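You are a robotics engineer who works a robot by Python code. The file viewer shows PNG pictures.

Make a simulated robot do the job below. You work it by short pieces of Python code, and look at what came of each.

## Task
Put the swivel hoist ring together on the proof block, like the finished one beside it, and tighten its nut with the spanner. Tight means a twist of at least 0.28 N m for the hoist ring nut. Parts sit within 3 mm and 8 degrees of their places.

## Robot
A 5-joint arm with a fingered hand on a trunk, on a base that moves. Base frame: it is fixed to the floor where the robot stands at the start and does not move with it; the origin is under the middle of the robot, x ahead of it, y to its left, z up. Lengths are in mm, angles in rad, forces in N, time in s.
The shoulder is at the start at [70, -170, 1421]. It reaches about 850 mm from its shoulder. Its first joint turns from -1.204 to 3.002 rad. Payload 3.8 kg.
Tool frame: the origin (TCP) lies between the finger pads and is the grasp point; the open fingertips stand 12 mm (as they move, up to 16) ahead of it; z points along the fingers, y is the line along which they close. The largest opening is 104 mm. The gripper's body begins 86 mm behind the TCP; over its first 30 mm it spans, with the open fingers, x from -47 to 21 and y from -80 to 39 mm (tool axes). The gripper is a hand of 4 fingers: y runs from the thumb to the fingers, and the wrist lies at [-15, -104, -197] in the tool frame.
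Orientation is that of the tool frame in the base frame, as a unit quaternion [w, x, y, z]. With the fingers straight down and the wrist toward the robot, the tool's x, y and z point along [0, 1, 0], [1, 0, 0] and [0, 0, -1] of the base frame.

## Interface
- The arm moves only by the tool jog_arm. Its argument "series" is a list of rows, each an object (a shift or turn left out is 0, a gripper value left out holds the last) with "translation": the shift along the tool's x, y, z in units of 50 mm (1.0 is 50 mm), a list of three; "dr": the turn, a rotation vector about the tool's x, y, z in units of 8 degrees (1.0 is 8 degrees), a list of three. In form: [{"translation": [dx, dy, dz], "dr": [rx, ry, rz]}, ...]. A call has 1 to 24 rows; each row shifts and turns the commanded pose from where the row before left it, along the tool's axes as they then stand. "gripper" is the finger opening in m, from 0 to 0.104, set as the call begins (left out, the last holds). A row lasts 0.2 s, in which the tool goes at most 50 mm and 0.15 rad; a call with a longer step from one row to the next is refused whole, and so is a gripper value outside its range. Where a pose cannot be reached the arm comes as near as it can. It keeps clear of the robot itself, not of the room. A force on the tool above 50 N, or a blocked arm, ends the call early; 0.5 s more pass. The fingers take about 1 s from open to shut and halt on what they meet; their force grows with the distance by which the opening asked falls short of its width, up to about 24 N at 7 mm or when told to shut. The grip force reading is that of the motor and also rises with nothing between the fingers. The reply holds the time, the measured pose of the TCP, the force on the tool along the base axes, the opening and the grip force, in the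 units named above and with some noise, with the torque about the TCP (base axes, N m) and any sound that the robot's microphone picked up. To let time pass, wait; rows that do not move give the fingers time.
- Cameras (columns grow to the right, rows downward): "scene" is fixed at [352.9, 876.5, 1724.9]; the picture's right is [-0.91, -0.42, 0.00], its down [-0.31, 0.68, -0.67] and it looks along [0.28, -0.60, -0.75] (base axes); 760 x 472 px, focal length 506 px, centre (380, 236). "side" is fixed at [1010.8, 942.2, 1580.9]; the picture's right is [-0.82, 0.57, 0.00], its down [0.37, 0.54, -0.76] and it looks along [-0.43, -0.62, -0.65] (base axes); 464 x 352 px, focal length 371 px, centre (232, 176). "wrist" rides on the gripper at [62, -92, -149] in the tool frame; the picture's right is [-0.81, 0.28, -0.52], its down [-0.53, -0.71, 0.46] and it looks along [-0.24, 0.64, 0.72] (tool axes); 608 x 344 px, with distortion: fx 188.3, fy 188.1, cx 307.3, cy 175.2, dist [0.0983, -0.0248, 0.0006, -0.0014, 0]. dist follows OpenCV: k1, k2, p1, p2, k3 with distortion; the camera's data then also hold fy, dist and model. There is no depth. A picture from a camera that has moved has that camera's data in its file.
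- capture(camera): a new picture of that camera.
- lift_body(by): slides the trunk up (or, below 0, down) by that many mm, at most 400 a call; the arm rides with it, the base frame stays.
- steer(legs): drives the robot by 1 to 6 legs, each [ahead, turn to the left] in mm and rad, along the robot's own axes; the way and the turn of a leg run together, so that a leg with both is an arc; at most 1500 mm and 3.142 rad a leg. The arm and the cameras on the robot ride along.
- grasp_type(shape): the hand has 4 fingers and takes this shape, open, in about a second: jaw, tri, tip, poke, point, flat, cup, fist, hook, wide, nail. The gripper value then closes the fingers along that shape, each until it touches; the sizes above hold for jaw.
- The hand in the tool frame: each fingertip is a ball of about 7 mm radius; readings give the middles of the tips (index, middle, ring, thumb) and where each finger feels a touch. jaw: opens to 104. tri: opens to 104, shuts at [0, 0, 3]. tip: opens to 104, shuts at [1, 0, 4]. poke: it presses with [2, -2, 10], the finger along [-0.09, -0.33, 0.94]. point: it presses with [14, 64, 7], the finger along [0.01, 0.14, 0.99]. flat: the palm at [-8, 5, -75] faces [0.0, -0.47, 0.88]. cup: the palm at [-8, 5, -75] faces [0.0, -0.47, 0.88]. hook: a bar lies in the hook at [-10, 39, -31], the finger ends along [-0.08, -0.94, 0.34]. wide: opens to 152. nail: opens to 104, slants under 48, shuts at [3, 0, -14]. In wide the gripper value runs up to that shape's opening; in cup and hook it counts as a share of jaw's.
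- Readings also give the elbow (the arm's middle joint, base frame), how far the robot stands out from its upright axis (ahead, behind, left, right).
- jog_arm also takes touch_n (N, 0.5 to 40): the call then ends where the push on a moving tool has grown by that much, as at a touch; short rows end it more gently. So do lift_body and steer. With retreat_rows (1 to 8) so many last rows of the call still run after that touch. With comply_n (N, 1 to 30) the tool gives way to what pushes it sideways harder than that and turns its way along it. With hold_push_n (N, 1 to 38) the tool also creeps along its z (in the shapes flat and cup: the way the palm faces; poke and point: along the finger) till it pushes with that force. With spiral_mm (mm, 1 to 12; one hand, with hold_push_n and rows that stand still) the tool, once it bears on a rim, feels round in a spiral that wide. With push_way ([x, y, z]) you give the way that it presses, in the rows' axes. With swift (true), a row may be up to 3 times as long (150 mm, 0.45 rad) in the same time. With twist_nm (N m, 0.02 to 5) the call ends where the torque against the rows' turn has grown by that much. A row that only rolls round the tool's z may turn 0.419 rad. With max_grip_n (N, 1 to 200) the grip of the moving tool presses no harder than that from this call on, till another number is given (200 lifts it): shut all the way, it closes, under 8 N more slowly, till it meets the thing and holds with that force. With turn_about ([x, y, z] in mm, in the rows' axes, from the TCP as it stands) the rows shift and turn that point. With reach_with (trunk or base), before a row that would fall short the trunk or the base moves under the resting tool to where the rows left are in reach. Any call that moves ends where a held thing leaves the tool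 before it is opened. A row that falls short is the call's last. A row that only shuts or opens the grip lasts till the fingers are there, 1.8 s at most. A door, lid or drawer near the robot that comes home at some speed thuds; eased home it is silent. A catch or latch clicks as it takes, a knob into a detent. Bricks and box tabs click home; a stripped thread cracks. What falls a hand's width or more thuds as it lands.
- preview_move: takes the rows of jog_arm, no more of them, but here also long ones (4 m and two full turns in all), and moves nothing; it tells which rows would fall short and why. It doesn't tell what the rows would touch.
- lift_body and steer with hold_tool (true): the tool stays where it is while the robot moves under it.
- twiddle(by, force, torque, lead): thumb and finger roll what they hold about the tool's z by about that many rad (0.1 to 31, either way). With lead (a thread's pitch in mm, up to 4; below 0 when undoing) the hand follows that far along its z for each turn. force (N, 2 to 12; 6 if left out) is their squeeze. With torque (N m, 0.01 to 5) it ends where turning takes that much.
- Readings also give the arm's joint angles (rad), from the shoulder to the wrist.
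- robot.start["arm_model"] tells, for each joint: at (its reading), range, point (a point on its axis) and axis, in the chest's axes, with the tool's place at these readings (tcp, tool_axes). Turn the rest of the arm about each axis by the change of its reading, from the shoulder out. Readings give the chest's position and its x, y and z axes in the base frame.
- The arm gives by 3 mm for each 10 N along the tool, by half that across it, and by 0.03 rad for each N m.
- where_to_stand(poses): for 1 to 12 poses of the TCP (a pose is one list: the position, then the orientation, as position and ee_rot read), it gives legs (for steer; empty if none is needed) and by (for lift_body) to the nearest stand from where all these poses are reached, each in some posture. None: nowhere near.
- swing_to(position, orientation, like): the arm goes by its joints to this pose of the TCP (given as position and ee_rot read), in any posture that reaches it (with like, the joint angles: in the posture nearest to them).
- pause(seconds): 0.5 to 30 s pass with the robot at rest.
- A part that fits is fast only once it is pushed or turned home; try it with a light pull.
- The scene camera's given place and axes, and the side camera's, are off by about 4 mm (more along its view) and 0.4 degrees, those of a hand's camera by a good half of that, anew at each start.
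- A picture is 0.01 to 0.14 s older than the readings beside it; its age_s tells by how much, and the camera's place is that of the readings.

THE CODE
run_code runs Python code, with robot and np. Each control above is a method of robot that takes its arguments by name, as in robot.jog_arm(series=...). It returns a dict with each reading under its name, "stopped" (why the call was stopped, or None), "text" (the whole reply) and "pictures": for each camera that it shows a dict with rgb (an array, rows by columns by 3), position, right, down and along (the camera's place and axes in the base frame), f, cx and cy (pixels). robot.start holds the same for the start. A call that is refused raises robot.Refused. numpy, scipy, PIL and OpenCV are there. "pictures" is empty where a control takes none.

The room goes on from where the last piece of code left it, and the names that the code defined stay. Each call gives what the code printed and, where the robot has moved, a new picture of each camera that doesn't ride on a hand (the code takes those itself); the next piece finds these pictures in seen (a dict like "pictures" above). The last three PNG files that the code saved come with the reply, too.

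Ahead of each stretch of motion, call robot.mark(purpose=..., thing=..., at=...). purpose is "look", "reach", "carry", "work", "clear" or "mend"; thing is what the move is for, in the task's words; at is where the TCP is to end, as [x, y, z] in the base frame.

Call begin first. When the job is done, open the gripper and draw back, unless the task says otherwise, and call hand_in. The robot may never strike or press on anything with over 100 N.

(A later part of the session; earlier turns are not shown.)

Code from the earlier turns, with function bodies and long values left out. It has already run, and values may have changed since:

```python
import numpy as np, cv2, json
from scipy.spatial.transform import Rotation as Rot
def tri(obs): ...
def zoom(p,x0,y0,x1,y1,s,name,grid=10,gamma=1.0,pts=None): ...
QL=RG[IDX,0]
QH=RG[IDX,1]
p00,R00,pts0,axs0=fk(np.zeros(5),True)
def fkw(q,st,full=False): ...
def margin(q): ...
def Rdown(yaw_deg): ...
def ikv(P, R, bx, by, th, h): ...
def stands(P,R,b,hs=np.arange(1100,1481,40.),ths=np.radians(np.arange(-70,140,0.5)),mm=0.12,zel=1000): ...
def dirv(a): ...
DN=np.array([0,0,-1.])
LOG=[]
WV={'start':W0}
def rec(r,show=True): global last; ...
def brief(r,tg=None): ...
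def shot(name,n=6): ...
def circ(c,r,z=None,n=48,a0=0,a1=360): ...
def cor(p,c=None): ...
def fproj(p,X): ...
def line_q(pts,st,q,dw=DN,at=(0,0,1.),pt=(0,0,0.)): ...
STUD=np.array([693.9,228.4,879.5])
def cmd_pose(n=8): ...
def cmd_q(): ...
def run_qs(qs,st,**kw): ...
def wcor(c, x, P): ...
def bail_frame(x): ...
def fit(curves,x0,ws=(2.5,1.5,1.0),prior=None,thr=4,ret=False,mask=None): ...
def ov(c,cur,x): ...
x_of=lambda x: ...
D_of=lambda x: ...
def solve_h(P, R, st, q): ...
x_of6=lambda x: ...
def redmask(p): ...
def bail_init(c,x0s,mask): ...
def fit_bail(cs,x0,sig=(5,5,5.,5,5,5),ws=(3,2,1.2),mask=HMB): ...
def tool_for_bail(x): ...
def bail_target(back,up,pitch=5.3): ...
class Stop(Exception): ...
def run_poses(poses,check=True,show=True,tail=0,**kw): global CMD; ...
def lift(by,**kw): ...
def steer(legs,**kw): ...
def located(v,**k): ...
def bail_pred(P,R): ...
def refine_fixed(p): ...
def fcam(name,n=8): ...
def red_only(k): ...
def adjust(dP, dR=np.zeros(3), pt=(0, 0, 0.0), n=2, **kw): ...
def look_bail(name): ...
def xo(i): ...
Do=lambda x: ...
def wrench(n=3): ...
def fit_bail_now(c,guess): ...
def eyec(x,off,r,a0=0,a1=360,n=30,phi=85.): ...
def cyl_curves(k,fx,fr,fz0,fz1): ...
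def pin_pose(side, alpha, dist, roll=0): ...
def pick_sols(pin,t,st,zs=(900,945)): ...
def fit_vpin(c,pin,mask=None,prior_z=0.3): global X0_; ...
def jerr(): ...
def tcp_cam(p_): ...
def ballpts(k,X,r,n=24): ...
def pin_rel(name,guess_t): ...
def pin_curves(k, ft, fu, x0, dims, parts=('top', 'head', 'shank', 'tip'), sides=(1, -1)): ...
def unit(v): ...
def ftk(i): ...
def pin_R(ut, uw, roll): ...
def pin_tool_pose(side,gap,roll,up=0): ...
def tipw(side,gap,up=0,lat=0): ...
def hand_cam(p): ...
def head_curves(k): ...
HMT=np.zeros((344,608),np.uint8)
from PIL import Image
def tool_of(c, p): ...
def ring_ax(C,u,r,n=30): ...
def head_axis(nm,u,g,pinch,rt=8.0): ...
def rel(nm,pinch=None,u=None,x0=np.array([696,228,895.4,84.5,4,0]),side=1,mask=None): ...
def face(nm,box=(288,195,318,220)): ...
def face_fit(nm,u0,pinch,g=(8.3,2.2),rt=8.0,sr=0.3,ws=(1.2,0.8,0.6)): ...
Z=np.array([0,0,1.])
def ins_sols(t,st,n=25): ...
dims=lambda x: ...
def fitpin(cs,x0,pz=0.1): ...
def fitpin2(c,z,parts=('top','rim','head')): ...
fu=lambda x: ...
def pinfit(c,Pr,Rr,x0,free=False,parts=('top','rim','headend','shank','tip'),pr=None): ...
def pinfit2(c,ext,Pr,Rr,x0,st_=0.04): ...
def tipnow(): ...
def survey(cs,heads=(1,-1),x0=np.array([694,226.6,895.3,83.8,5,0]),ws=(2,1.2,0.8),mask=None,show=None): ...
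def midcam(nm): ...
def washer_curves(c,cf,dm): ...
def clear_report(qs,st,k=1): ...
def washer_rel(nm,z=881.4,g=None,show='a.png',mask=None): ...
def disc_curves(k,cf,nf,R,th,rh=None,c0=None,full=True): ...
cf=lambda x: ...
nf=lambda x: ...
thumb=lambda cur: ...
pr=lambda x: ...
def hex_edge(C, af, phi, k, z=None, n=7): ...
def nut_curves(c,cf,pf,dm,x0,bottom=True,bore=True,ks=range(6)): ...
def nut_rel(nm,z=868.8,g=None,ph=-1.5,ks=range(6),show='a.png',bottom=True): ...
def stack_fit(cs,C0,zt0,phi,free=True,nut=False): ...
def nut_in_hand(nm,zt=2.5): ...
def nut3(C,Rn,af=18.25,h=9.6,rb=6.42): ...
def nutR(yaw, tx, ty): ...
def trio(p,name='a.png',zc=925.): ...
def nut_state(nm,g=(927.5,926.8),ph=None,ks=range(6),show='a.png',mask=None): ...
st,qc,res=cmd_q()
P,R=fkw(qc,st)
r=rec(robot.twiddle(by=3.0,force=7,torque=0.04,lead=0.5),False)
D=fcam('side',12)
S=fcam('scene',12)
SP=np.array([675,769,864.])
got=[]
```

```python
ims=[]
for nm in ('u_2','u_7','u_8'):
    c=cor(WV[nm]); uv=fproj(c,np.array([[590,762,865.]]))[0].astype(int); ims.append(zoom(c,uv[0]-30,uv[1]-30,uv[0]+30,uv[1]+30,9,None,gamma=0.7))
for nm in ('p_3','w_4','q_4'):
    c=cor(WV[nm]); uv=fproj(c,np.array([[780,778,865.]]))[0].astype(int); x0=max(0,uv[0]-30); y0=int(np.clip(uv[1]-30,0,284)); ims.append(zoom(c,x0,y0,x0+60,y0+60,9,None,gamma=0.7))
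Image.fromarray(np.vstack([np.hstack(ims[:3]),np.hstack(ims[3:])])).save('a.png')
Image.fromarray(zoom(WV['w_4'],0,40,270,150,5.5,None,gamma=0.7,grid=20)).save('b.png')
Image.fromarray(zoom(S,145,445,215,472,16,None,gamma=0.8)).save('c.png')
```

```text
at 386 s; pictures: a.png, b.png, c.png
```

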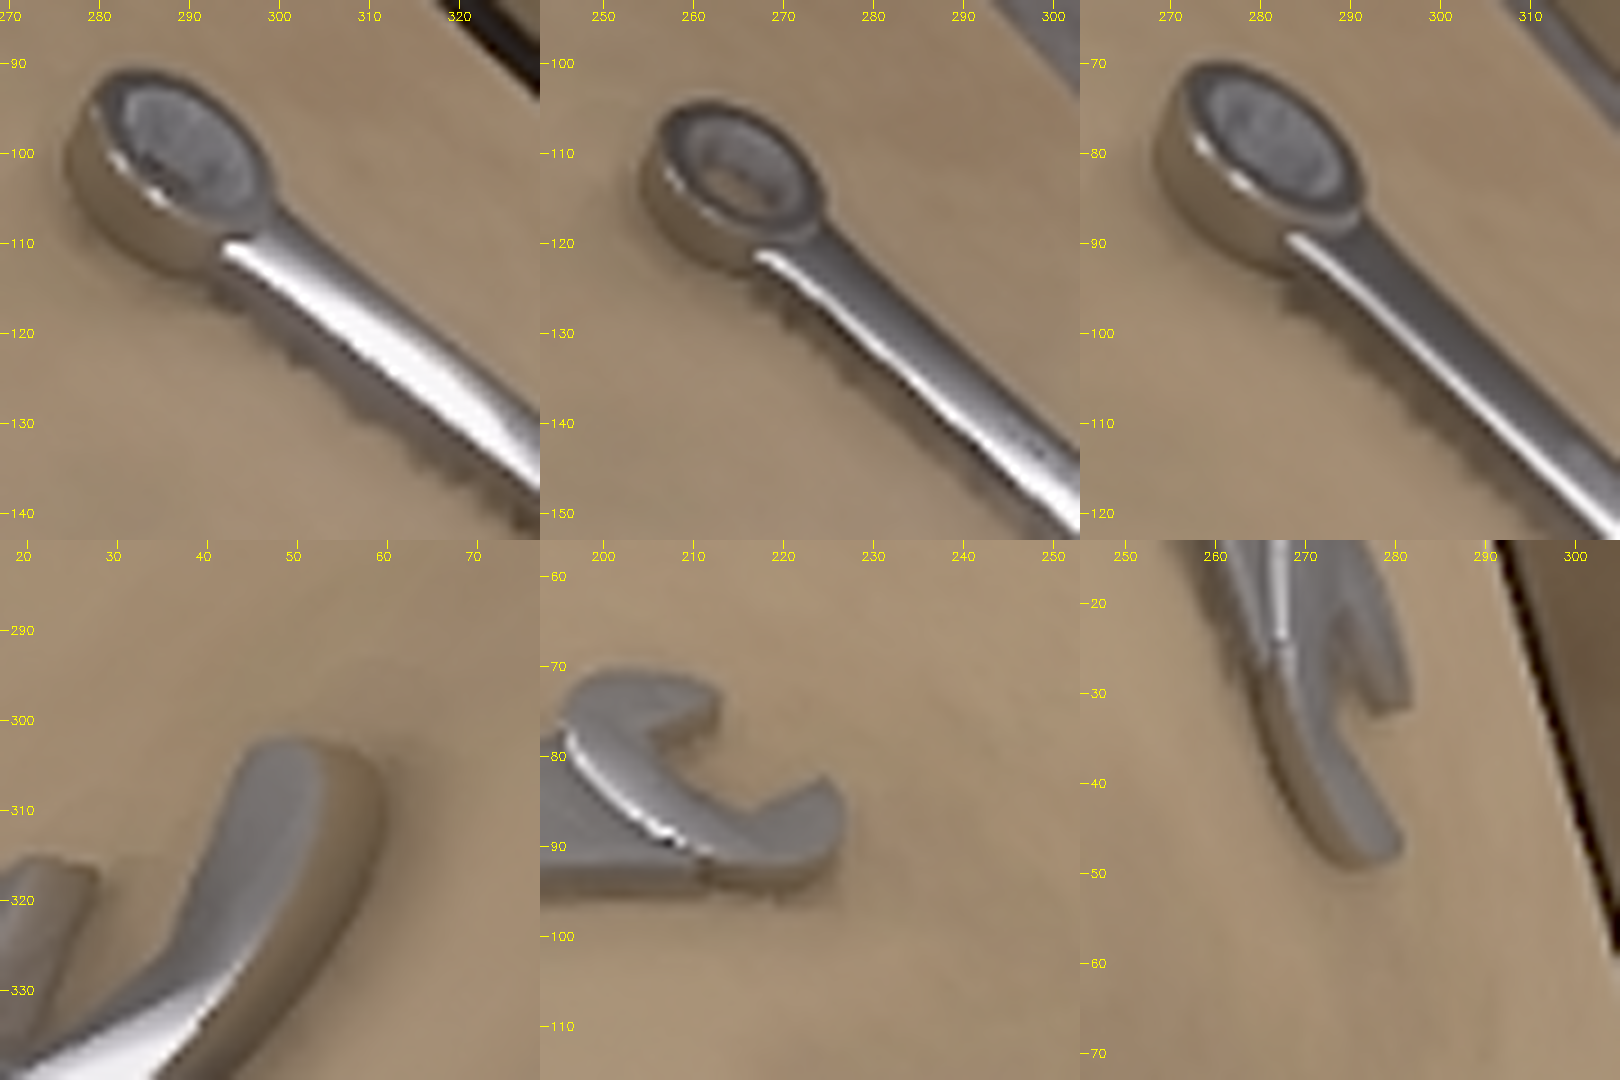

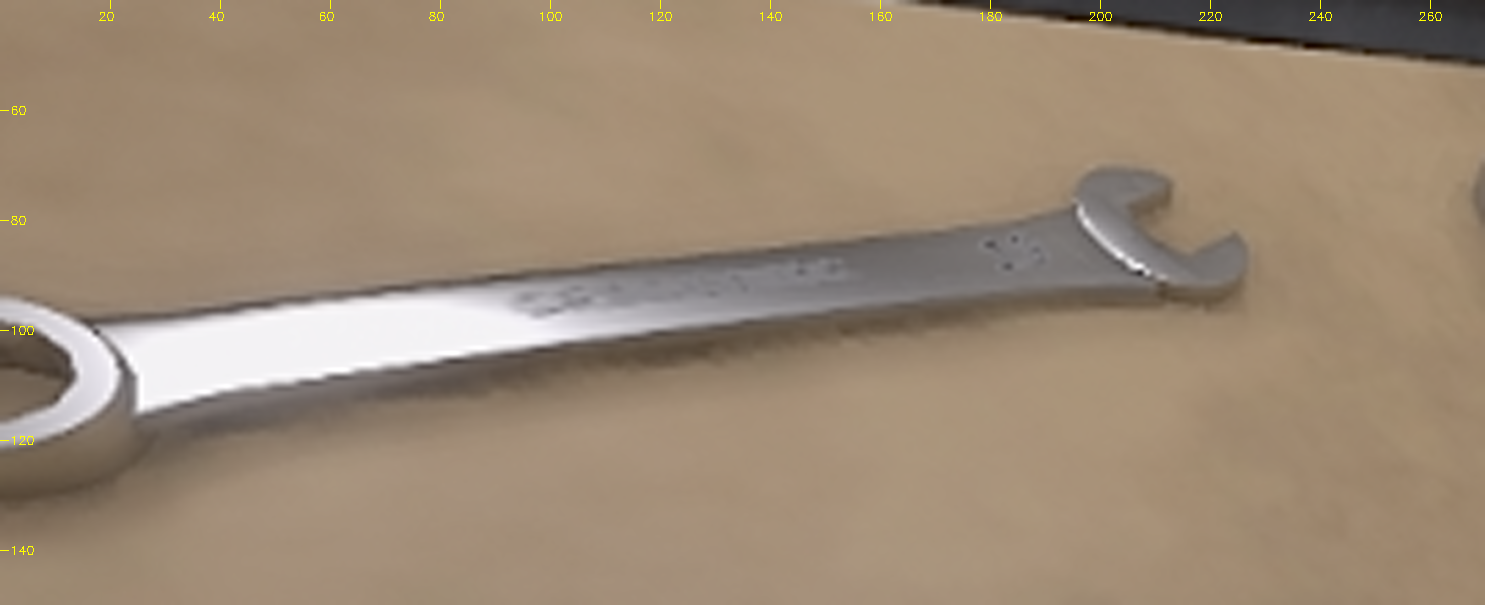

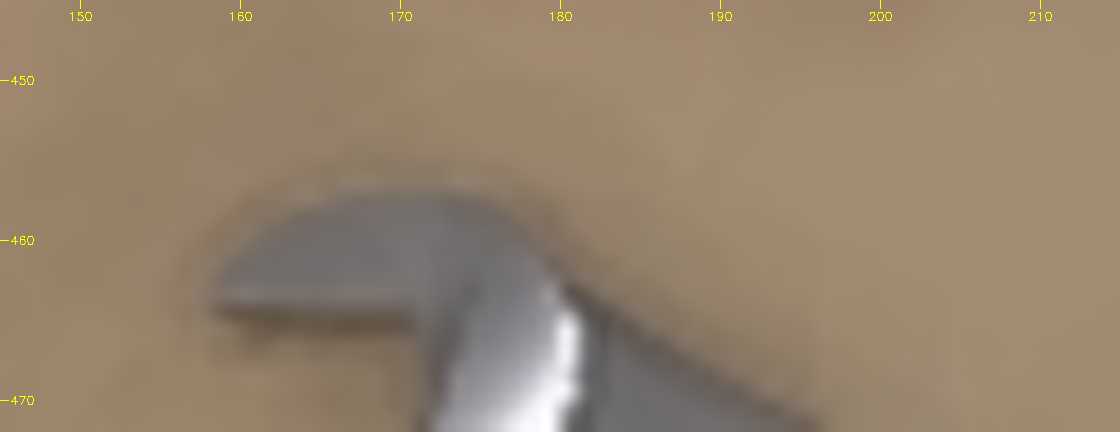

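```python
cs=[midcam(n) for n in ('u_2','u_7','u_8','u_1','u_10')]+[D]
X,e=tri([(cs[0],289.5,100),(cs[1],265.3,111.5),(cs[2],281.3,78.7),(D,356.3,308)]); print(X,e)
def ring_curves(c,cf,dm,c0,yaw):
    cam=np.array(c['position']); av=np.degrees(np.arctan2(cam[1]-c0[1],cam[0]-c0[0])); cur=[]
    def arc(x,dz,r,a0,a1,n=24,excl=45):
        P=circ(cf(x)-[0,0,dz],r,n=n,a0=a0,a1=a1); a=np.linspace(a0,a1,n); return P[np.abs((a-yaw+180)%360-180)>excl]
    cur.append((c,lambda x:arc(x,0.3,dm(x)[0],av+95,av+265)))
    cur.append((c,lambda x:arc(x,dm(x)[2]-0.3,dm(x)[0],av-85,av+85,excl=55)))
    cur.append((c,lambda x:circ(cf(x),dm(x)[1],n=24)))
    return [k for k in cur if len(k[1](np.r_[c0,16,11,12,np.zeros(30)]))>2]
cur=[]
for i,c in enumerate(cs): cur+=ring_curves(c,lambda x,i=i:x[:3]+x[6+3*i:9+3*i],lambda x:x[3:6],X,5)
x=fit(cur,np.r_[X,16,11.5,12,np.zeros(18)],ws=(2.5,1.5,1),thr=3,prior=lambda x:x[6:]/1.2*0.5); XR=x[:6]; print(XR)
ims=[]
for c in cs:
    uv=fproj(c,X[None])[0].astype(int); ims.append(zoom(c,uv[0]-20,uv[1]-18,uv[0]+20,uv[1]+22,12,None,gamma=0.7,pts=ov(c,cur,x)))
Image.fromarray(np.vstack([np.hstack(ims[:3]),np.hstack(ims[3:])])).save('a.png')
# top view of the spanner from w_4 and the side camera
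def ortho(c,x0,x1,y0,y1,z,s=5,gamma=0.7):
    X_,Y_=np.meshgrid(np.arange(x0,x1,1/s),np.arange(y1,y0,-1/s)); uv=fproj(c,np.stack([X_.ravel(),Y_.ravel(),np.full(X_.size,z)],1)).reshape(*X_.shape,2).astype(np.float32)
    im=cv2.remap(c['f32'].astype(np.float32),uv[...,0]-0.5,uv[...,1]-0.5,cv2.INTER_CUBIC); im=np.ascontiguousarray((255*(np.clip(im,0,255)/255)**gamma).astype(np.uint8))
    for x in range(int(np.ceil(x0/10))*10,int(x1),10): cv2.line(im,(int((x-x0)*s),0),(int((x-x0)*s),8),(255,255,0),1); cv2.putText(im,str(x),(int((x-x0)*s)-12,20),0,0.35,(255,255,0),1)
    for y in range(int(np.ceil(y0/10))*10,int(y1),10): cv2.line(im,(0,int((y1-y)*s)),(8,int((y1-y)*s)),(255,255,0),1); cv2.putText(im,str(y),(10,int((y1-y)*s)+4),0,0.35,(255,255,0),1)
    return im
Image.fromarray(np.vstack([ortho(k,540,820,735,810,868.5,5.5) for k in (midcam('w_4'),D,cs[1])])).save('b.png')
```

```text
[567.92 762.01 869.61] [array([-0.5, -0.4]), array([0.2, 0.1]), array([0.2, 0.2]), array([-0.1, -0. ])]
fit [568.26 762.56 869.67  15.26  14.93  12.51   0.25   1.63   0.02  -0.25  -0.03   0.04  -0.68   0.41   0.26   0.33  -1.04  -0.17   0.35  -0.27  -0.54  -0.21   0.02   0.24] n 359 med 0.12
[568.26 762.56 869.67  15.26  14.93  12.51]
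at 386 s; pictures: a.png, b.png
```

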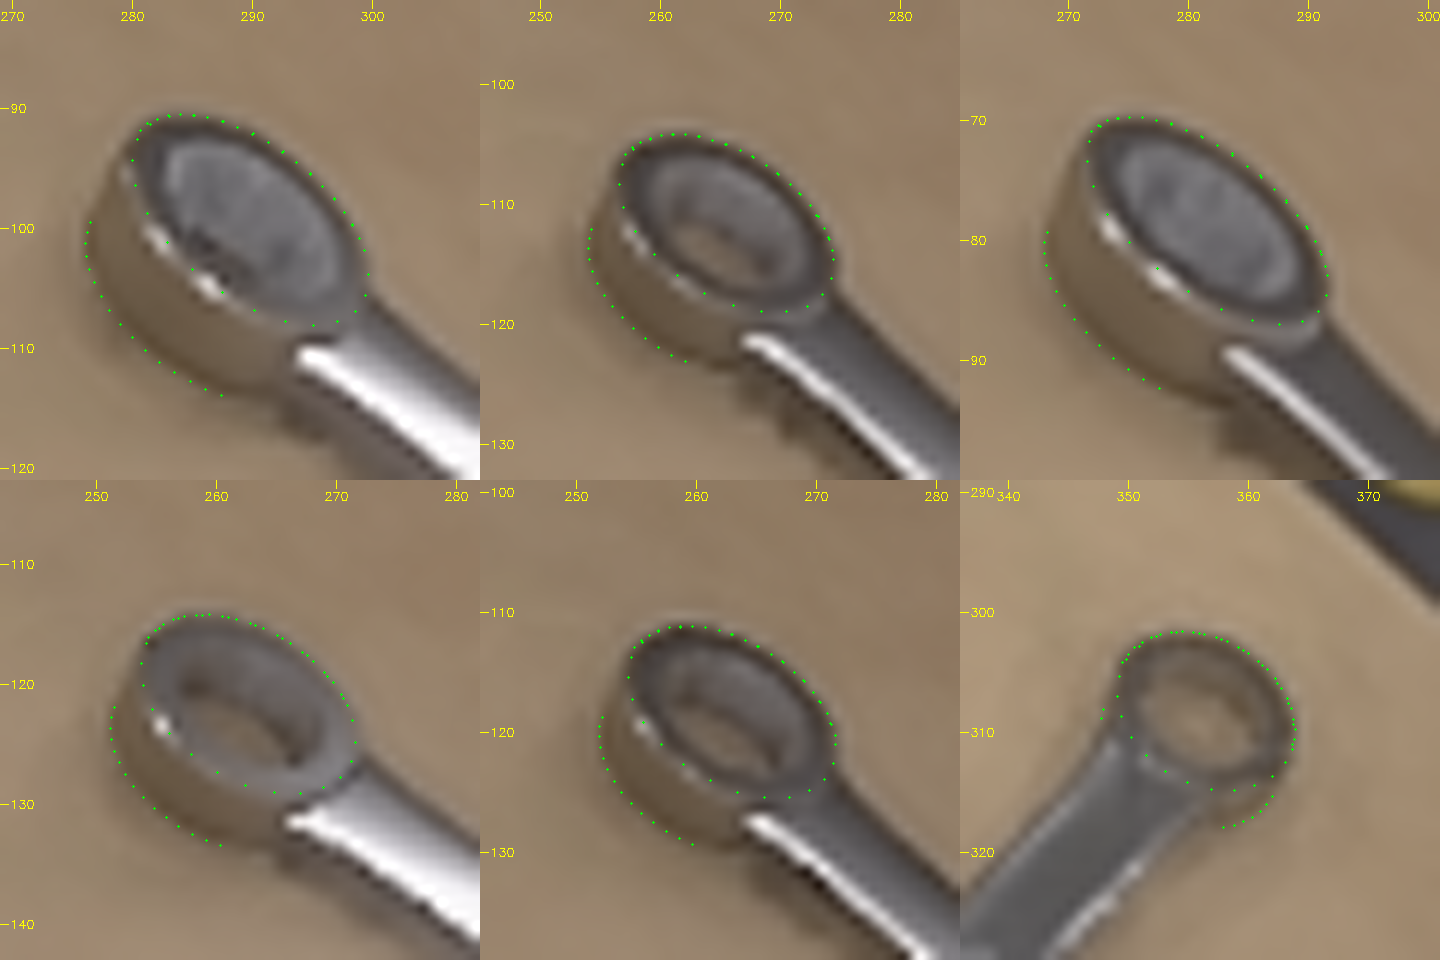

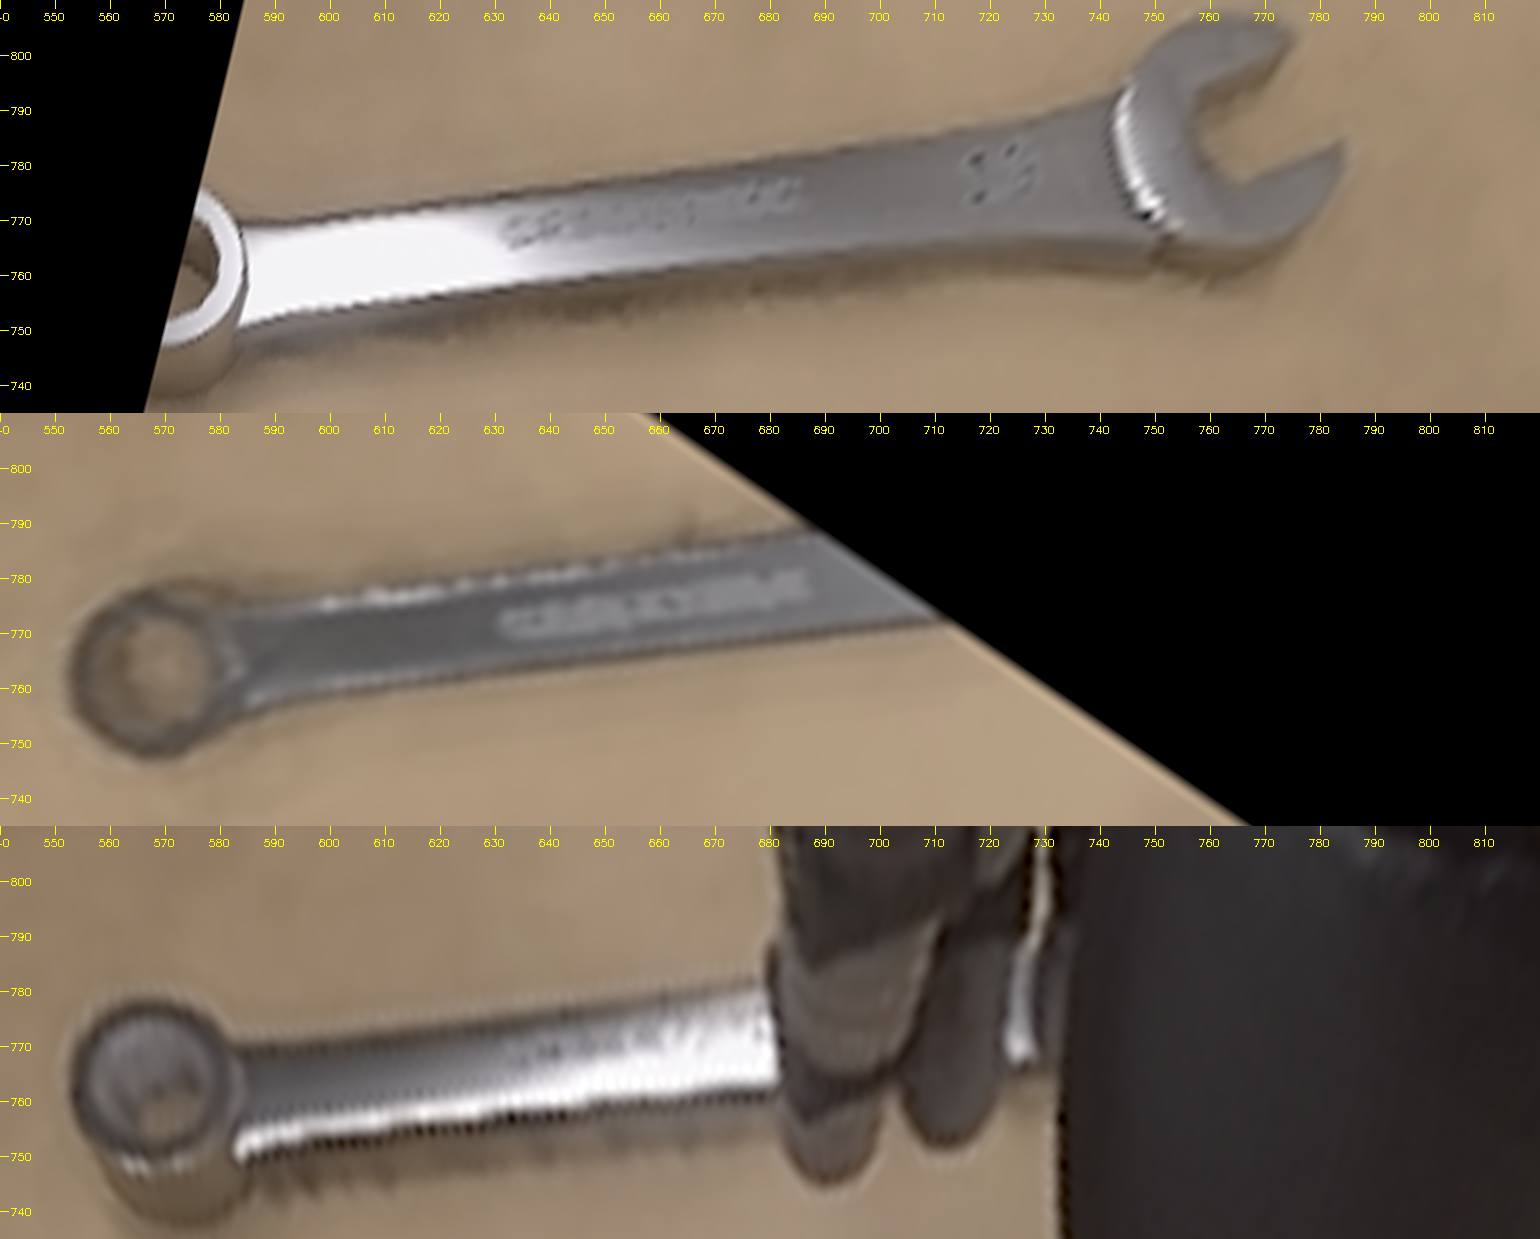

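```python
st,qc,res=cmd_q(); print(st)
LG=104.; SY=6.3
PG=np.r_[np.array([568.1,762.3])+LG*dirv(SY)[:2],872.]; print(PG)
for o in stands(PG,Rdown(SY+90),st[:2],hs=np.arange(1140,1481,20.),ths=np.radians(np.arange(-30,150,0.5))): print('pick th %.1f h %.0f'%o[:2],o[2],'elb',fkw(o[2],np.r_[st[:2],np.radians(o[0]),o[1]],True)[2][2].round())
print('other way'); 
for o in stands(PG,Rdown(SY-90),st[:2],hs=np.arange(1140,1481,40.),ths=np.radians(np.arange(-30,150,0.5))): print('pick th %.1f h %.0f'%o[:2],o[2])
```

```text
[ 143.21  402.8     0.14 1266.97]
[671.47 773.71 872.  ]
pick th 106.9 h 1140 [-0.92  1.43  1.29  0.17  1.58] elb [ 612.  598. 1087.]
pick th 110.5 h 1160 [-0.9   1.33  1.21  0.21  1.53] elb [ 602.  602. 1087.]
pick th 114.2 h 1180 [-0.88  1.24  1.12  0.26  1.49] elb [ 589.  607. 1087.]
pick th 118.2 h 1200 [-0.86  1.14  1.    0.32  1.44] elb [ 572.  614. 1085.]
pick th 122.7 h 1220 [-0.82  1.05  0.86  0.4   1.4 ] elb [ 551.  625. 1082.]
pick th 129.0 h 1240 [-0.75  0.93  0.61  0.55  1.36] elb [ 516.  645. 1072.]
other way
at 386 s; pictures: none, as the robot has not moved
```

```python
import linecache,re,types,ast
files=sorted([k for k in linecache.cache if re.fullmatch(r'code\d+',k)],key=lambda s:int(s[4:]))
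src={k:''.join(linecache.cache[k][2]) for k in files}; print(len(files),files[:2],files[-2:])
for k in files:
    for l in src[k].split('\n'):
        if re.search(r'(^|[;\s])WT\s*=',l): print(k,l[:200])
def top_assigned(s):
    out=set()
    for n in ast.parse(s).body:
        if isinstance(n,ast.FunctionDef): out.add(n.name); continue
        for m in ast.walk(n):
            if isinstance(m,ast.Name) and isinstance(m.ctx,ast.Store): out.add(m.id)
    return out
asg={}
for k in files:
    try:
        for n in top_assigned(src[k]): asg.setdefault(n,[]).append(int(k[4:]))
    except SyntaxError: pass
def gl(co):
    s=set(co.co_names)
    for c_ in co.co_consts:
        if isinstance(c_,types.CodeType): s|=gl(c_)
    return s
for n,f in list(globals().items()):
    if isinstance(f,types.FunctionType) and re.fullmatch(r'code\d+',f.__code__.co_filename):
        k=int(f.__code__.co_filename[4:]); bad=[g for g in gl(f.__code__) if g in asg and max(asg[g])>k and max(asg[g])>=108 and g not in ('CMD','last')]
        if bad and k<108: print(n,k,bad)
```

```text
162 ['code0', 'code1'] ['code160', 'code161']
code9 WT=R00.T@(pts0[3]-p00); DT=R00.T@np.array([0,0,-1.])
code131 WT=np.array([0.3,-3.2,3.4])   # washer's middle in the tool
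ik_branches 9 ['WT']
ikv 11 ['WT']
BA 18 ['x']
fit 34 ['x']
cmd_q 30 ['x']
locate 31 ['x']
fit_block 31 ['x']
blend_path 36 ['x']
solve_h 39 ['x']
bail_init 41 ['x']
refine_fixed 51 ['x']
jerr 71 ['x']
tcp_from 74 ['P']
head_curves 85 ['ft', 'fu']
at 386 s; pictures: none, as the robot has not moved
```

```python
WT=R00.T@(pts0[3]-p00); print(WT,asg['pts0'],asg['p00'],asg['R00'])
bxy=st[:2].copy()
for o in stands(PG,Rdown(SY+90),bxy,hs=np.arange(1140,1481,20.),ths=np.radians(np.arange(-30,150,0.5))): print('pick th %.1f h %.0f'%o[:2],o[2],'elb',fkw(o[2],np.r_[bxy,np.radians(o[0]),o[1]],True)[2][2].round())
print('other way')
for o in stands(PG,Rdown(SY-90),bxy,hs=np.arange(1140,1481,40.),ths=np.radians(np.arange(-30,150,0.5))): print('pick th %.1f h %.0f'%o[:2],o[2])
def sp_pose(yaw,z=928.,L=LG):
    R=Rdown(yaw); return np.r_[STUD[:2]-L*R[:2,0],z],R
import matplotlib; matplotlib.use('Agg'); import matplotlib.pyplot as plt
```

```text
[ -14.93 -104.38 -197.2 ] [9] [9] [9]
pick th 70.6 h 1140 [-0.76  2.23  1.7   0.21  1.89] elb [ 634.  478. 1269.]
pick th 72.1 h 1160 [-0.79  2.17  1.69  0.18  1.85] elb [ 640.  482. 1274.]
pick th 73.9 h 1180 [-0.82  2.11  1.68  0.16  1.81] elb [ 646.  485. 1278.]
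pick th 75.8 h 1200 [-0.84  2.05  1.67  0.14  1.77] elb [ 650.  488. 1282.]
pick th 78.0 h 1220 [-0.87  1.98  1.65  0.13  1.73] elb [ 653.  491. 1285.]
pick th 80.4 h 1240 [-0.89  1.9   1.63  0.11  1.68] elb [ 656.  493. 1287.]
pick th 149.4 h 1260 [ 2.62  2.39  1.06 -1.85 -1.74] elb [ 415.  708. 1059.]
pick th 83.0 h 1260 [-0.9   1.82  1.61  0.11  1.64] elb [ 656.  495. 1289.]
pick th 148.9 h 1280 [ 2.64  2.4   1.01 -1.79 -1.76] elb [ 415.  704. 1075.]
pick th 85.7 h 1280 [-0.91  1.74  1.57  0.11  1.59] elb [ 656.  497. 1291.]
pick th 148.3 h 1300 [ 2.65  2.41  0.96 -1.74 -1.78] elb [ 415.  700. 1091.]
pick th 88.7 h 1300 [-0.92  1.65  1.53  0.12  1.54] elb [ 653.  500. 1292.]
pick th 147.6 h 1320 [ 2.66  2.42  0.9  -1.68 -1.81] elb [ 416.  695. 1107.]
pick th 91.8 h 1320 [-0.93  1.56  1.48  0.13  1.49] elb [ 649.  503. 1294.]
pick th 146.8 h 1340 [ 2.67  2.43  0.84 -1.62 -1.83] elb [ 419.  690. 1125.]
pick th 95.1 h 1340 [-0.93  1.46  1.43  0.16  1.45] elb [ 643.  506. 1295.]
pick th 145.7 h 1360 [ 2.68  2.44  0.77 -1.56 -1.85] elb [ 423.  683. 1143.]
pick th 98.5 h 1360 [-0.92  1.37  1.36  0.19  1.4 ] elb [ 635.  510. 1296.]
pick th 144.5 h 1380 [ 2.68  2.44  0.69 -1.49 -1.87] elb [ 428.  676. 1161.]
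pick th 102.0 h 1380 [-0.91  1.28  1.28  0.22  1.36] elb [ 624.  516. 1297.]
pick th 105.7 h 1400 [-0.89  1.19  1.19  0.27  1.31] elb [ 612.  523. 1297.]
pick th 109.5 h 1420 [-0.87  1.09  1.08  0.33  1.28] elb [ 597.  532. 1297.]
pick th 113.8 h 1440 [-0.83  1.    0.94  0.41  1.24] elb [ 578.  545. 1295.]
pick th 118.8 h 1460 [-0.78  0.9   0.75  0.52  1.2 ] elb [ 552.  564. 1290.]
other way
pick th 84.1 h 1380 [ 0.69  0.49  0.53 -1.83  2.5 ]
Traceback (most recent call last):
  File "code162", line 9, in <module>
    import matplotlib; matplotlib.use('Agg'); import matplotlib.pyplot as plt
    ^^^^^^^^^^^^^^^^^
ModuleNotFoundError: No module named 'matplotlib'
at 386 s; pictures: none, as the robot has not moved
```

```python
def hsols(P,R,th,hs=np.arange(1080,1486,6.),mm=0.1):
    res,q,el=ikv(P,R,bxy[0],bxy[1],np.radians(th)+0*hs,hs); out=[]
    for k in range(4):
        for i in np.nonzero((res[k,:-1]*res[k,1:]<=0)&(np.abs(q[k,:-1]-q[k,1:]).max(-1)<0.6))[0]:
            t=res[k,i]/(res[k,i]-res[k,i+1]); qq=q[k,i]*(1-t)+q[k,i+1]*t; h=hs[i]+t*6; e=el[k,i]
            if margin(qq)>mm and qq[2]>0.45 and e[2]+h>940 and (e[1]<-140 or e[0]>300): out.append((h,qq,(res[k,i+1]-res[k,i])/6))
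    return out
for sgn in (1,-1):
    print('ring at',sgn)
    for th in range(-20,91,10):
        s=''
        for yaw in range(-180,180,10):
            for h,q,_ in hsols(*sp_pose(yaw,L=sgn*LG),th): s+=' %d:%.0f%s'%(yaw,h,'o' if q[0]<-0.1 else '')
        print(th,s)
```

```text
ring at 1
-20 
-10 
0  -20:1430
10  -40:1277 -30:1389 0:1292o 10:1259o 20:1223o 30:1177o 40:1103o
20  -50:1345o -40:1400o -30:1459o 0:1337o 10:1323o 20:1305o 30:1282o 40:1252o 50:1212o 60:1159o
30  -60:1413o -50:1437o -40:1461o 0:1388o 10:1382o 20:1371o 30:1354o 40:1332o 50:1306o 60:1277o 70:1244o 80:1207o 90:1166o 100:1119o
40  -20:1446o 0:1468o 10:1454o 20:1436o 30:1416o 40:1394o 50:1370o 60:1345o 70:1319o 80:1294o 90:1271o 100:1251o 110:1237o 120:1231o
50  30:1474o 40:1446o 50:1419o 60:1393o 70:1368o 80:1346o 90:1326o
60  50:1456o 60:1427o 70:1400o 80:1377o 90:1357o
70  60:1440o 70:1412o 80:1388o 90:1368o
80 
90  10:1390 20:1370 30:1349 40:1325 50:1297
ring at -1
-20 
-10 
0 
10  60:1114o 70:1153o 80:1179o 90:1196o 100:1207o 110:1215o 120:1224o
20  0:1363 30:1226o 40:1234o 50:1254o 60:1276o 70:1294o 80:1308o 90:1317o 100:1322o
30  -20:1309 -10:1383 0:1471o 20:1296o 30:1297o 40:1315o 50:1337o 60:1355o 70:1368o
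40  -110:1474 -100:1459 -90:1435 -80:1412 -70:1396 -60:1390 -50:1392 -40:1400 -30:1414 -20:1434o -10:1461o 20:1344o 30:1368o 40:1392o 50:1409o 60:1419o
50  10:1397o 20:1473o 60:1480o
60 
70 
80 
90
at 386 s; pictures: none, as the robot has not moved
```

```python
def swing_tilt(yaws,th,h,b,L=LG,z=928.,zr=922.):
    # signed least tilt (deg) about the ring's middle that makes the pose reachable, per branch
    out=np.full((4,len(yaws)),np.nan); QQ=np.zeros((4,len(yaws),5)); C=np.r_[STUD[:2],zr]
    for i,yw in enumerate(yaws):
        P,R=sp_pose(yw,z,L); r0,q,el=ikv(P,R,b[0],b[1],np.array(np.radians(th)),np.array(float(h))); g=[]
        for a in (0,1):
            Dr=Rot.from_rotvec(0.01*R[:,a]).as_matrix(); g.append((ikv(C+Dr@(P-C),Dr@R,b[0],b[1],np.array(np.radians(th)),np.array(float(h)))[0]-r0)/0.01)
        t=np.degrees(r0/np.hypot(*g))
        for k in range(4):
            if margin(q[k])>0.1 and q[k,2]>0.45 and el[k,2]+h>940 and (el[k,1]<-140 or el[k,0]>300): out[k,i]=t[k]; QQ[k,i]=q[k]
    return out,QQ
import time; t0_=time.time()
def swing_scan(b,L=LG,ths=np.arange(-10,96,2.5),hs=np.arange(1160,1476,10.),yaws=np.arange(-120,150,5.),lim=3.):
    TH,H=np.meshgrid(np.radians(ths),hs,indexing='ij'); C=np.r_[STUD[:2],922.]; T=[]
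    for yw in yaws:
        P,R=sp_pose(yw,928.,L); r0,q,el=ikv(P,R,b[0],b[1],TH,H); g=[]
        for a in (0,1):
            Dr=Rot.from_rotvec(0.01*R[:,a]).as_matrix(); g.append((ikv(C+Dr@(P-C),Dr@R,b[0],b[1],TH,H)[0]-r0)/0.01)
        t=np.degrees(r0/np.hypot(*g)); mg=np.minimum(q-QL,QH-q).min(-1)
        ok=(mg>0.08)&(q[...,2]>0.45)&(el[...,2]+H>940)&((el[...,1]<-140)|(el[...,0]>300))&(np.abs(t)<lim)
        T.append((ok,q))
    res=[]; run=np.zeros(T[0][0].shape,int); best=run.copy(); end=run.copy()
    for i,(ok,q) in enumerate(T):
        cont=np.abs(q-T[i-1][1]).max(-1)<0.35 if i else ok
        run=np.where(ok,np.where(cont,run,0)+1,0); end=np.where(run>best,i,end); best=np.maximum(best,run)
    for j,th in enumerate(ths):
        k,m=np.unravel_index(best[:,j].argmax(),best[:,j].shape); n=best[k,j,m]; e=end[k,j,m]
        if n>1: res.append((int((n-1)*5),th,hs[m],yaws[e-n+1],yaws[e],T[e][1][k,j,m],T[e-n+1][1][k,j,m]))
    return res
for o in swing_scan(bxy): print(o[:5],o[5],o[6])
print(time.time()-t0_)
```

```text
(5, np.float64(0.0), np.float64(1260.0), np.float64(-30.0), np.float64(-25.0)) [ 0.41  0.26  1.99 -1.81  0.41] [ 0.06  0.35  2.22 -1.72  0.6 ]
(5, np.float64(5.0), np.float64(1260.0), np.float64(-35.0), np.float64(-30.0)) [ 0.39  0.36  2.05 -1.89  0.57] [ 0.11  0.43  2.21 -1.83  0.76]
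(10, np.float64(7.5), np.float64(1280.0), np.float64(-40.0), np.float64(-30.0)) [ 0.45  0.38  1.96 -1.88  0.58] [-0.06  0.52  2.26 -1.79  0.97]
(10, np.float64(10.0), np.float64(1320.0), np.float64(-40.0), np.float64(-30.0)) [ 0.39  0.4   1.84 -1.71  0.64] [-0.15  0.56  2.2  -1.67  1.07]
(10, np.float64(12.5), np.float64(1310.0), np.float64(-45.0), np.float64(-35.0)) [ 0.23  0.47  2.01 -1.8   0.82] [-0.16  0.6   2.24 -1.78  1.19]
(10, np.float64(15.0), np.float64(1300.0), np.float64(-50.0), np.float64(-40.0)) [ 0.15  0.53  2.11 -1.89  0.98] [-0.15  0.63  2.27 -1.89  1.3 ]
(10, np.float64(17.5), np.float64(1310.0), np.float64(-55.0), np.float64(-45.0)) [ 0.01  0.59  2.16 -1.89  1.17] [-0.21  0.66  2.27 -1.93  1.45]
(15, np.float64(20.0), np.float64(1350.0), np.float64(-55.0), np.float64(-40.0)) [ 0.06  0.57  1.97 -1.71  1.11] [-0.31  0.68  2.21 -1.8   1.56]
(15, np.float64(22.5), np.float64(1350.0), np.float64(-60.0), np.float64(-45.0)) [-0.04  0.61  2.04 -1.77  1.28] [-0.31  0.68  2.21 -1.88  1.66]
(20, np.float64(25.0), np.float64(1370.0), np.float64(-65.0), np.float64(-45.0)) [-0.09  0.63  1.97 -1.69  1.34] [-0.36  0.68  2.18 -1.89  1.79]
(25, np.float64(27.5), np.float64(1390.0), np.float64(-70.0), np.float64(-45.0)) [-0.14  0.64  1.9  -1.61  1.41] [-0.39  0.66  2.14 -1.9   1.91]
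(35, np.float64(30.0), np.float64(1410.0), np.float64(-75.0), np.float64(-40.0)) [-0.03  0.62  1.65 -1.42  1.3 ] [-0.4   0.63  2.08 -1.91  2.02]
(50, np.float64(32.5), np.float64(1160.0), np.float64(95.0), np.float64(145.0)) [-1.01  2.41  1.13  1.43  0.63] [-0.86  2.1   1.1   1.14  1.22]
(55, np.float64(35.0), np.float64(1470.0), np.float64(-90.0), np.float64(-35.0)) [-0.33  0.69  1.55 -1.08  1.5 ] [-0.35  0.52  1.87 -1.92  2.26]
(55, np.float64(37.5), np.float64(1470.0), np.float64(-90.0), np.float64(-35.0)) [-0.25  0.67  1.38 -1.01  1.48] [-0.27  0.5   1.78 -1.92  2.26]
(50, np.float64(40.0), np.float64(1470.0), np.float64(-90.0), np.float64(-40.0)) [-0.4   0.71  1.55 -1.13  1.69] [-0.18  0.49  1.67 -1.91  2.25]
(45, np.float64(42.5), np.float64(1460.0), np.float64(-25.0), np.float64(20.0)) [-0.87  1.2   1.35 -0.03  1.51] [-0.96  1.12  1.77 -0.87  2.11]
(20, np.float64(45.0), np.float64(1290.0), np.float64(90.0), np.float64(110.0)) [-1.07  1.86  1.06  1.12  0.88] [-1.    1.74  1.02  1.    1.08]
(20, np.float64(47.5), np.float64(1310.0), np.float64(85.0), np.float64(105.0)) [-1.07  1.77  1.03  1.08  0.9 ] [-1.    1.65  0.99  0.96  1.1 ]
(20, np.float64(50.0), np.float64(1330.0), np.float64(80.0), np.float64(100.0)) [-1.07  1.67  1.01  1.04  0.93] [-1.    1.55  0.96  0.92  1.12]
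(15, np.float64(52.5), np.float64(1340.0), np.float64(80.0), np.float64(95.0)) [-1.06  1.59  0.96  1.03  0.96] [-1.    1.49  0.92  0.94  1.1 ]
(15, np.float64(55.0), np.float64(1350.0), np.float64(80.0), np.float64(95.0)) [-1.06  1.53  0.92  1.04  0.94] [-1.01  1.44  0.87  0.96  1.08]
(15, np.float64(57.5), np.float64(1360.0), np.float64(80.0), np.float64(95.0)) [-1.07  1.47  0.89  1.06  0.92] [-1.01  1.38  0.83  0.98  1.06]
(15, np.float64(60.0), np.float64(1360.0), np.float64(80.0), np.float64(95.0)) [-1.07  1.43  0.83  1.1   0.91] [-1.    1.34  0.76  1.03  1.05]
(15, np.float64(62.5), np.float64(1360.0), np.float64(80.0), np.float64(95.0)) [-1.07  1.38  0.77  1.13  0.9 ] [-1.    1.29  0.69  1.07  1.04]
(15, np.float64(65.0), np.float64(1380.0), np.float64(75.0), np.float64(90.0)) [-1.05  1.29  0.73  1.11  0.92] [-0.97  1.2   0.63  1.05  1.06]
(20, np.float64(67.5), np.float64(1380.0), np.float64(75.0), np.float64(95.0)) [-1.07  1.27  0.7   1.17  0.86] [-0.96  1.16  0.55  1.11  1.05]
(20, np.float64(70.0), np.float64(1380.0), np.float64(75.0), np.float64(95.0)) [-1.07  1.22  0.64  1.21  0.86] [-0.95  1.12  0.47  1.16  1.05]
(10, np.float64(72.5), np.float64(1370.0), np.float64(85.0), np.float64(95.0)) [-1.06  1.19  0.55  1.28  0.86] [-1.    1.13  0.45  1.26  0.95]
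(5, np.float64(75.0), np.float64(1380.0), np.float64(90.0), np.float64(95.0)) [-1.05  1.13  0.51  1.29  0.84] [-1.02  1.11  0.46  1.29  0.89]
(20, np.float64(82.5), np.float64(1470.0), np.float64(10.0), np.float64(30.0)) [ 2.69  2.43  0.52 -1.27 -1.81] [ 2.86  2.47  0.84 -1.24 -1.64]
(35, np.float64(85.0), np.float64(1430.0), np.float64(5.0), np.float64(40.0)) [ 2.6   2.4   0.52 -1.41 -1.85] [ 2.85  2.46  1.   -1.34 -1.53]
(55, np.float64(87.5), np.float64(1400.0), np.float64(0.0), np.float64(55.0)) [ 2.49  2.37  0.45 -1.54 -1.96] [ 2.84  2.47  1.15 -1.42 -1.42]
(60, np.float64(90.0), np.float64(1330.0), np.float64(10.0), np.float64(70.0)) [ 2.38  2.31  0.47 -1.76 -2.04] [ 2.71  2.43  1.2  -1.65 -1.43]
(45, np.float64(92.5), np.float64(1280.0), np.float64(5.0), np.float64(50.0)) [ 2.52  2.33  0.95 -1.92 -1.8 ] [ 2.66  2.43  1.36 -1.76 -1.3 ]
(25, np.float64(95.0), np.float64(1250.0), np.float64(-5.0), np.float64(20.0)) [ 2.64  2.39  1.37 -1.91 -1.45] [ 2.62  2.47  1.49 -1.8  -1.11]
0.9191842079162598
at 386 s; pictures: none, as the robot has not moved
```

```python
print('headings',sorted({round(np.degrees(l['robot x, y, heading'][2])) for l in LOG if 'robot x, y, heading' in l}))
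D=fcam('side',16); S=fcam('scene',16)
xb,cur=fit_bail([D,S],np.array([694.4,230.9,895.4,84.7,5,0]),sig=(3,3,1,3,1,1),ws=(1.5,1,0.8))
for nm in ('n_9','n_10'):
    c=located(nm,mask=HMT); xb1,cur1=fit_bail([c],xb,sig=(3,3,0.3,1,0.5,0.5),ws=(2,1.2,0.8),mask=HMT)
o,Rb=bail_frame(xb); ax=Rb[:,1]; ims=[]
for k in (S,D):
    uv=fproj(k,o[None])[0].astype(int)
    pts=np.vstack([fproj(k,ring_ax(o+s*ax,ax,9,20)) for s in (57.65,-57.65)]+[ov(k,cur,xb)])
    ims.append(zoom(k,uv[0]-26,uv[1]-24,uv[0]+46,uv[1]+34,10,None,gamma=0.8,pts=pts))
Image.fromarray(np.hstack(ims)).save('b.png')
Image.fromarray(zoom(c,215,165,345,300,7,None,gamma=0.7,pts=ov(c,cur1,xb1))).save('a.png')
```

```text
headings [-2, 0, 8, 25, 29, 31, 63, 67, 70]
fit [694.45 230.39 894.81  84.51   5.02  -0.02] n 456 med 0.17
n_9 shift [-2.55  1.46 -0.59] turn [10.66 -3.04  5.29] n [42, 42, 27, 0, 39, 0, 0, 0] med 0.2
fit [693.76 230.2  894.87  84.63   4.25   0.1 ] n 152 med 0.2
n_10 shift [-0.81  0.98  0.31] turn [0.95 1.74 0.37] n [53, 43, 27, 0, 40, 0, 0, 0] med 0.12
fit [694.63 231.5  895.53  84.55   4.98  -0.42] n 149 med 0.17
at 386 s; pictures: b.png, a.png
```

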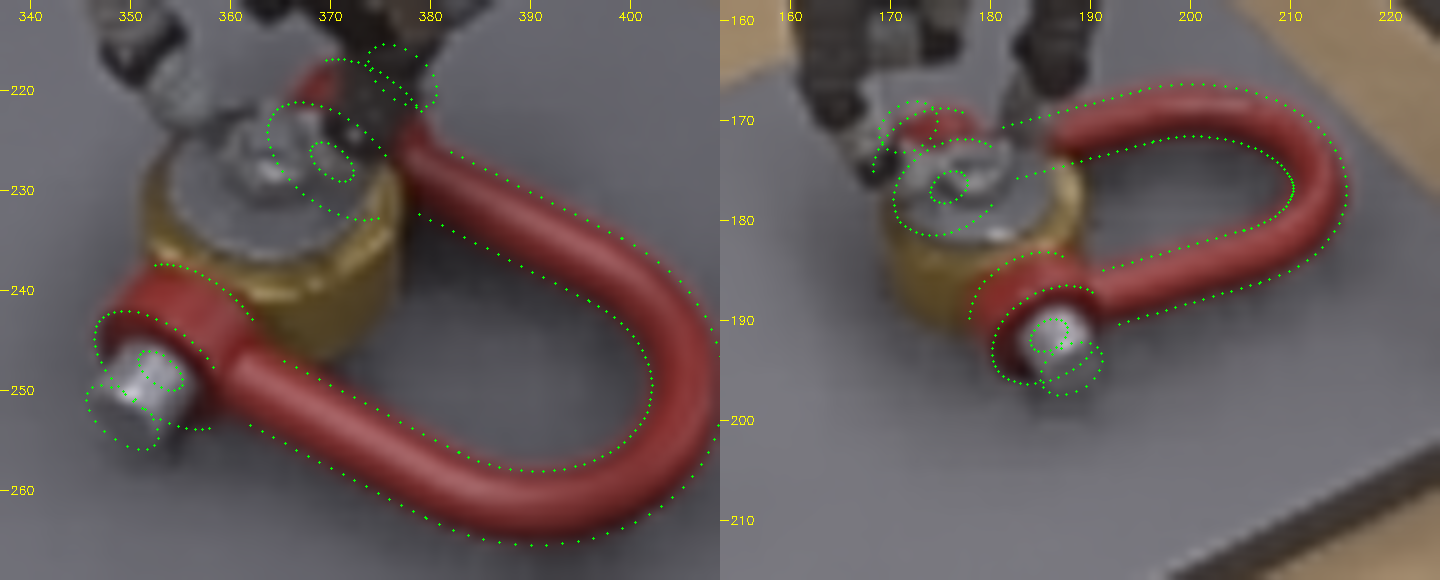

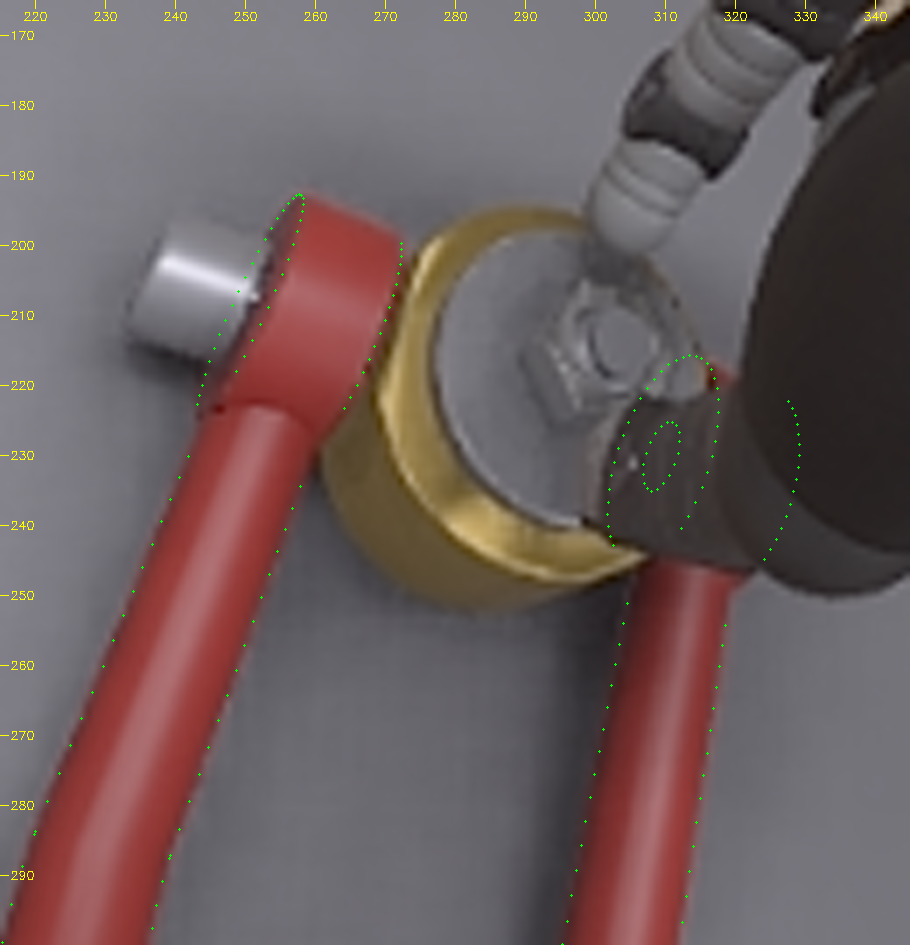

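```python
def head_gap(nm,side=1,x0b=None,mask=None):
    mask=HMT if mask is None else mask
    c=located(nm,mask=mask,verbose=False); xb1,cur1=fit_bail([c],xb if x0b is None else x0b,sig=(3,3,0.3,1,0.5,0.5),ws=(2,1.2,0.8),mask=mask)
    o,Rb=bail_frame(xb1); ax=Rb[:,1]*side; x0=o+59*ax
    curP=pin_curves(c,lambda x:x[:3],lambda x:-ax,x0,lambda x:(9,14.8,5,41.5),parts=('top','head','headend'))
    xp=fit(curP,x0,ws=(2.5,1.5,0.8),mask=mask,thr=2,prior=lambda x:np.cross(x-o,ax)/0.5*0.3)
    print(nm,'head top from face %.1f'%((xp-o)@ax-42.65),'from stud %.1f'%((xp[:2]-STUD[:2])@ax[:2]))
    uv=fproj(c,(o+50*ax)[None])[0].astype(int)
    return np.vstack([zoom(c,uv[0]-20,uv[1]-20,uv[0]+20,uv[1]+20,10,None,gamma=0.6,pts=q) for q in (None,np.vstack([ov(c,curP,xp),ov(c,cur1,xb1)]))])
Image.fromarray(np.hstack([head_gap(n) for n in ('w_7','n_4','n_9','n_10')])).save('a.png')
```

```text
fit [693.73 231.39 896.27  84.64   4.94   0.02] n 164 med 0.17
fit [699.09 289.51 894.64] n 45 med 0.24
w_7 head top from face 15.7 from stud 61.3
fit [694.35 231.53 896.07  84.64   4.99  -0.05] n 147 med 0.17
fit [701.44 288.9  889.56] n 38 med 0.14
n_4 head top from face 15.1 from stud 60.9
fit [693.76 230.2  894.87  84.63   4.25   0.1 ] n 152 med 0.2
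fit [699.24 288.44 893.66] n 41 med 0.16
n_9 head top from face 15.8 from stud 60.3
fit [694.63 231.5  895.53  84.55   4.98  -0.42] n 149 med 0.17
fit [701.85 288.78 889.91] n 41 med 0.2
n_10 head top from face 15.1 from stud 60.9
at 386 s; pictures: a.png
```

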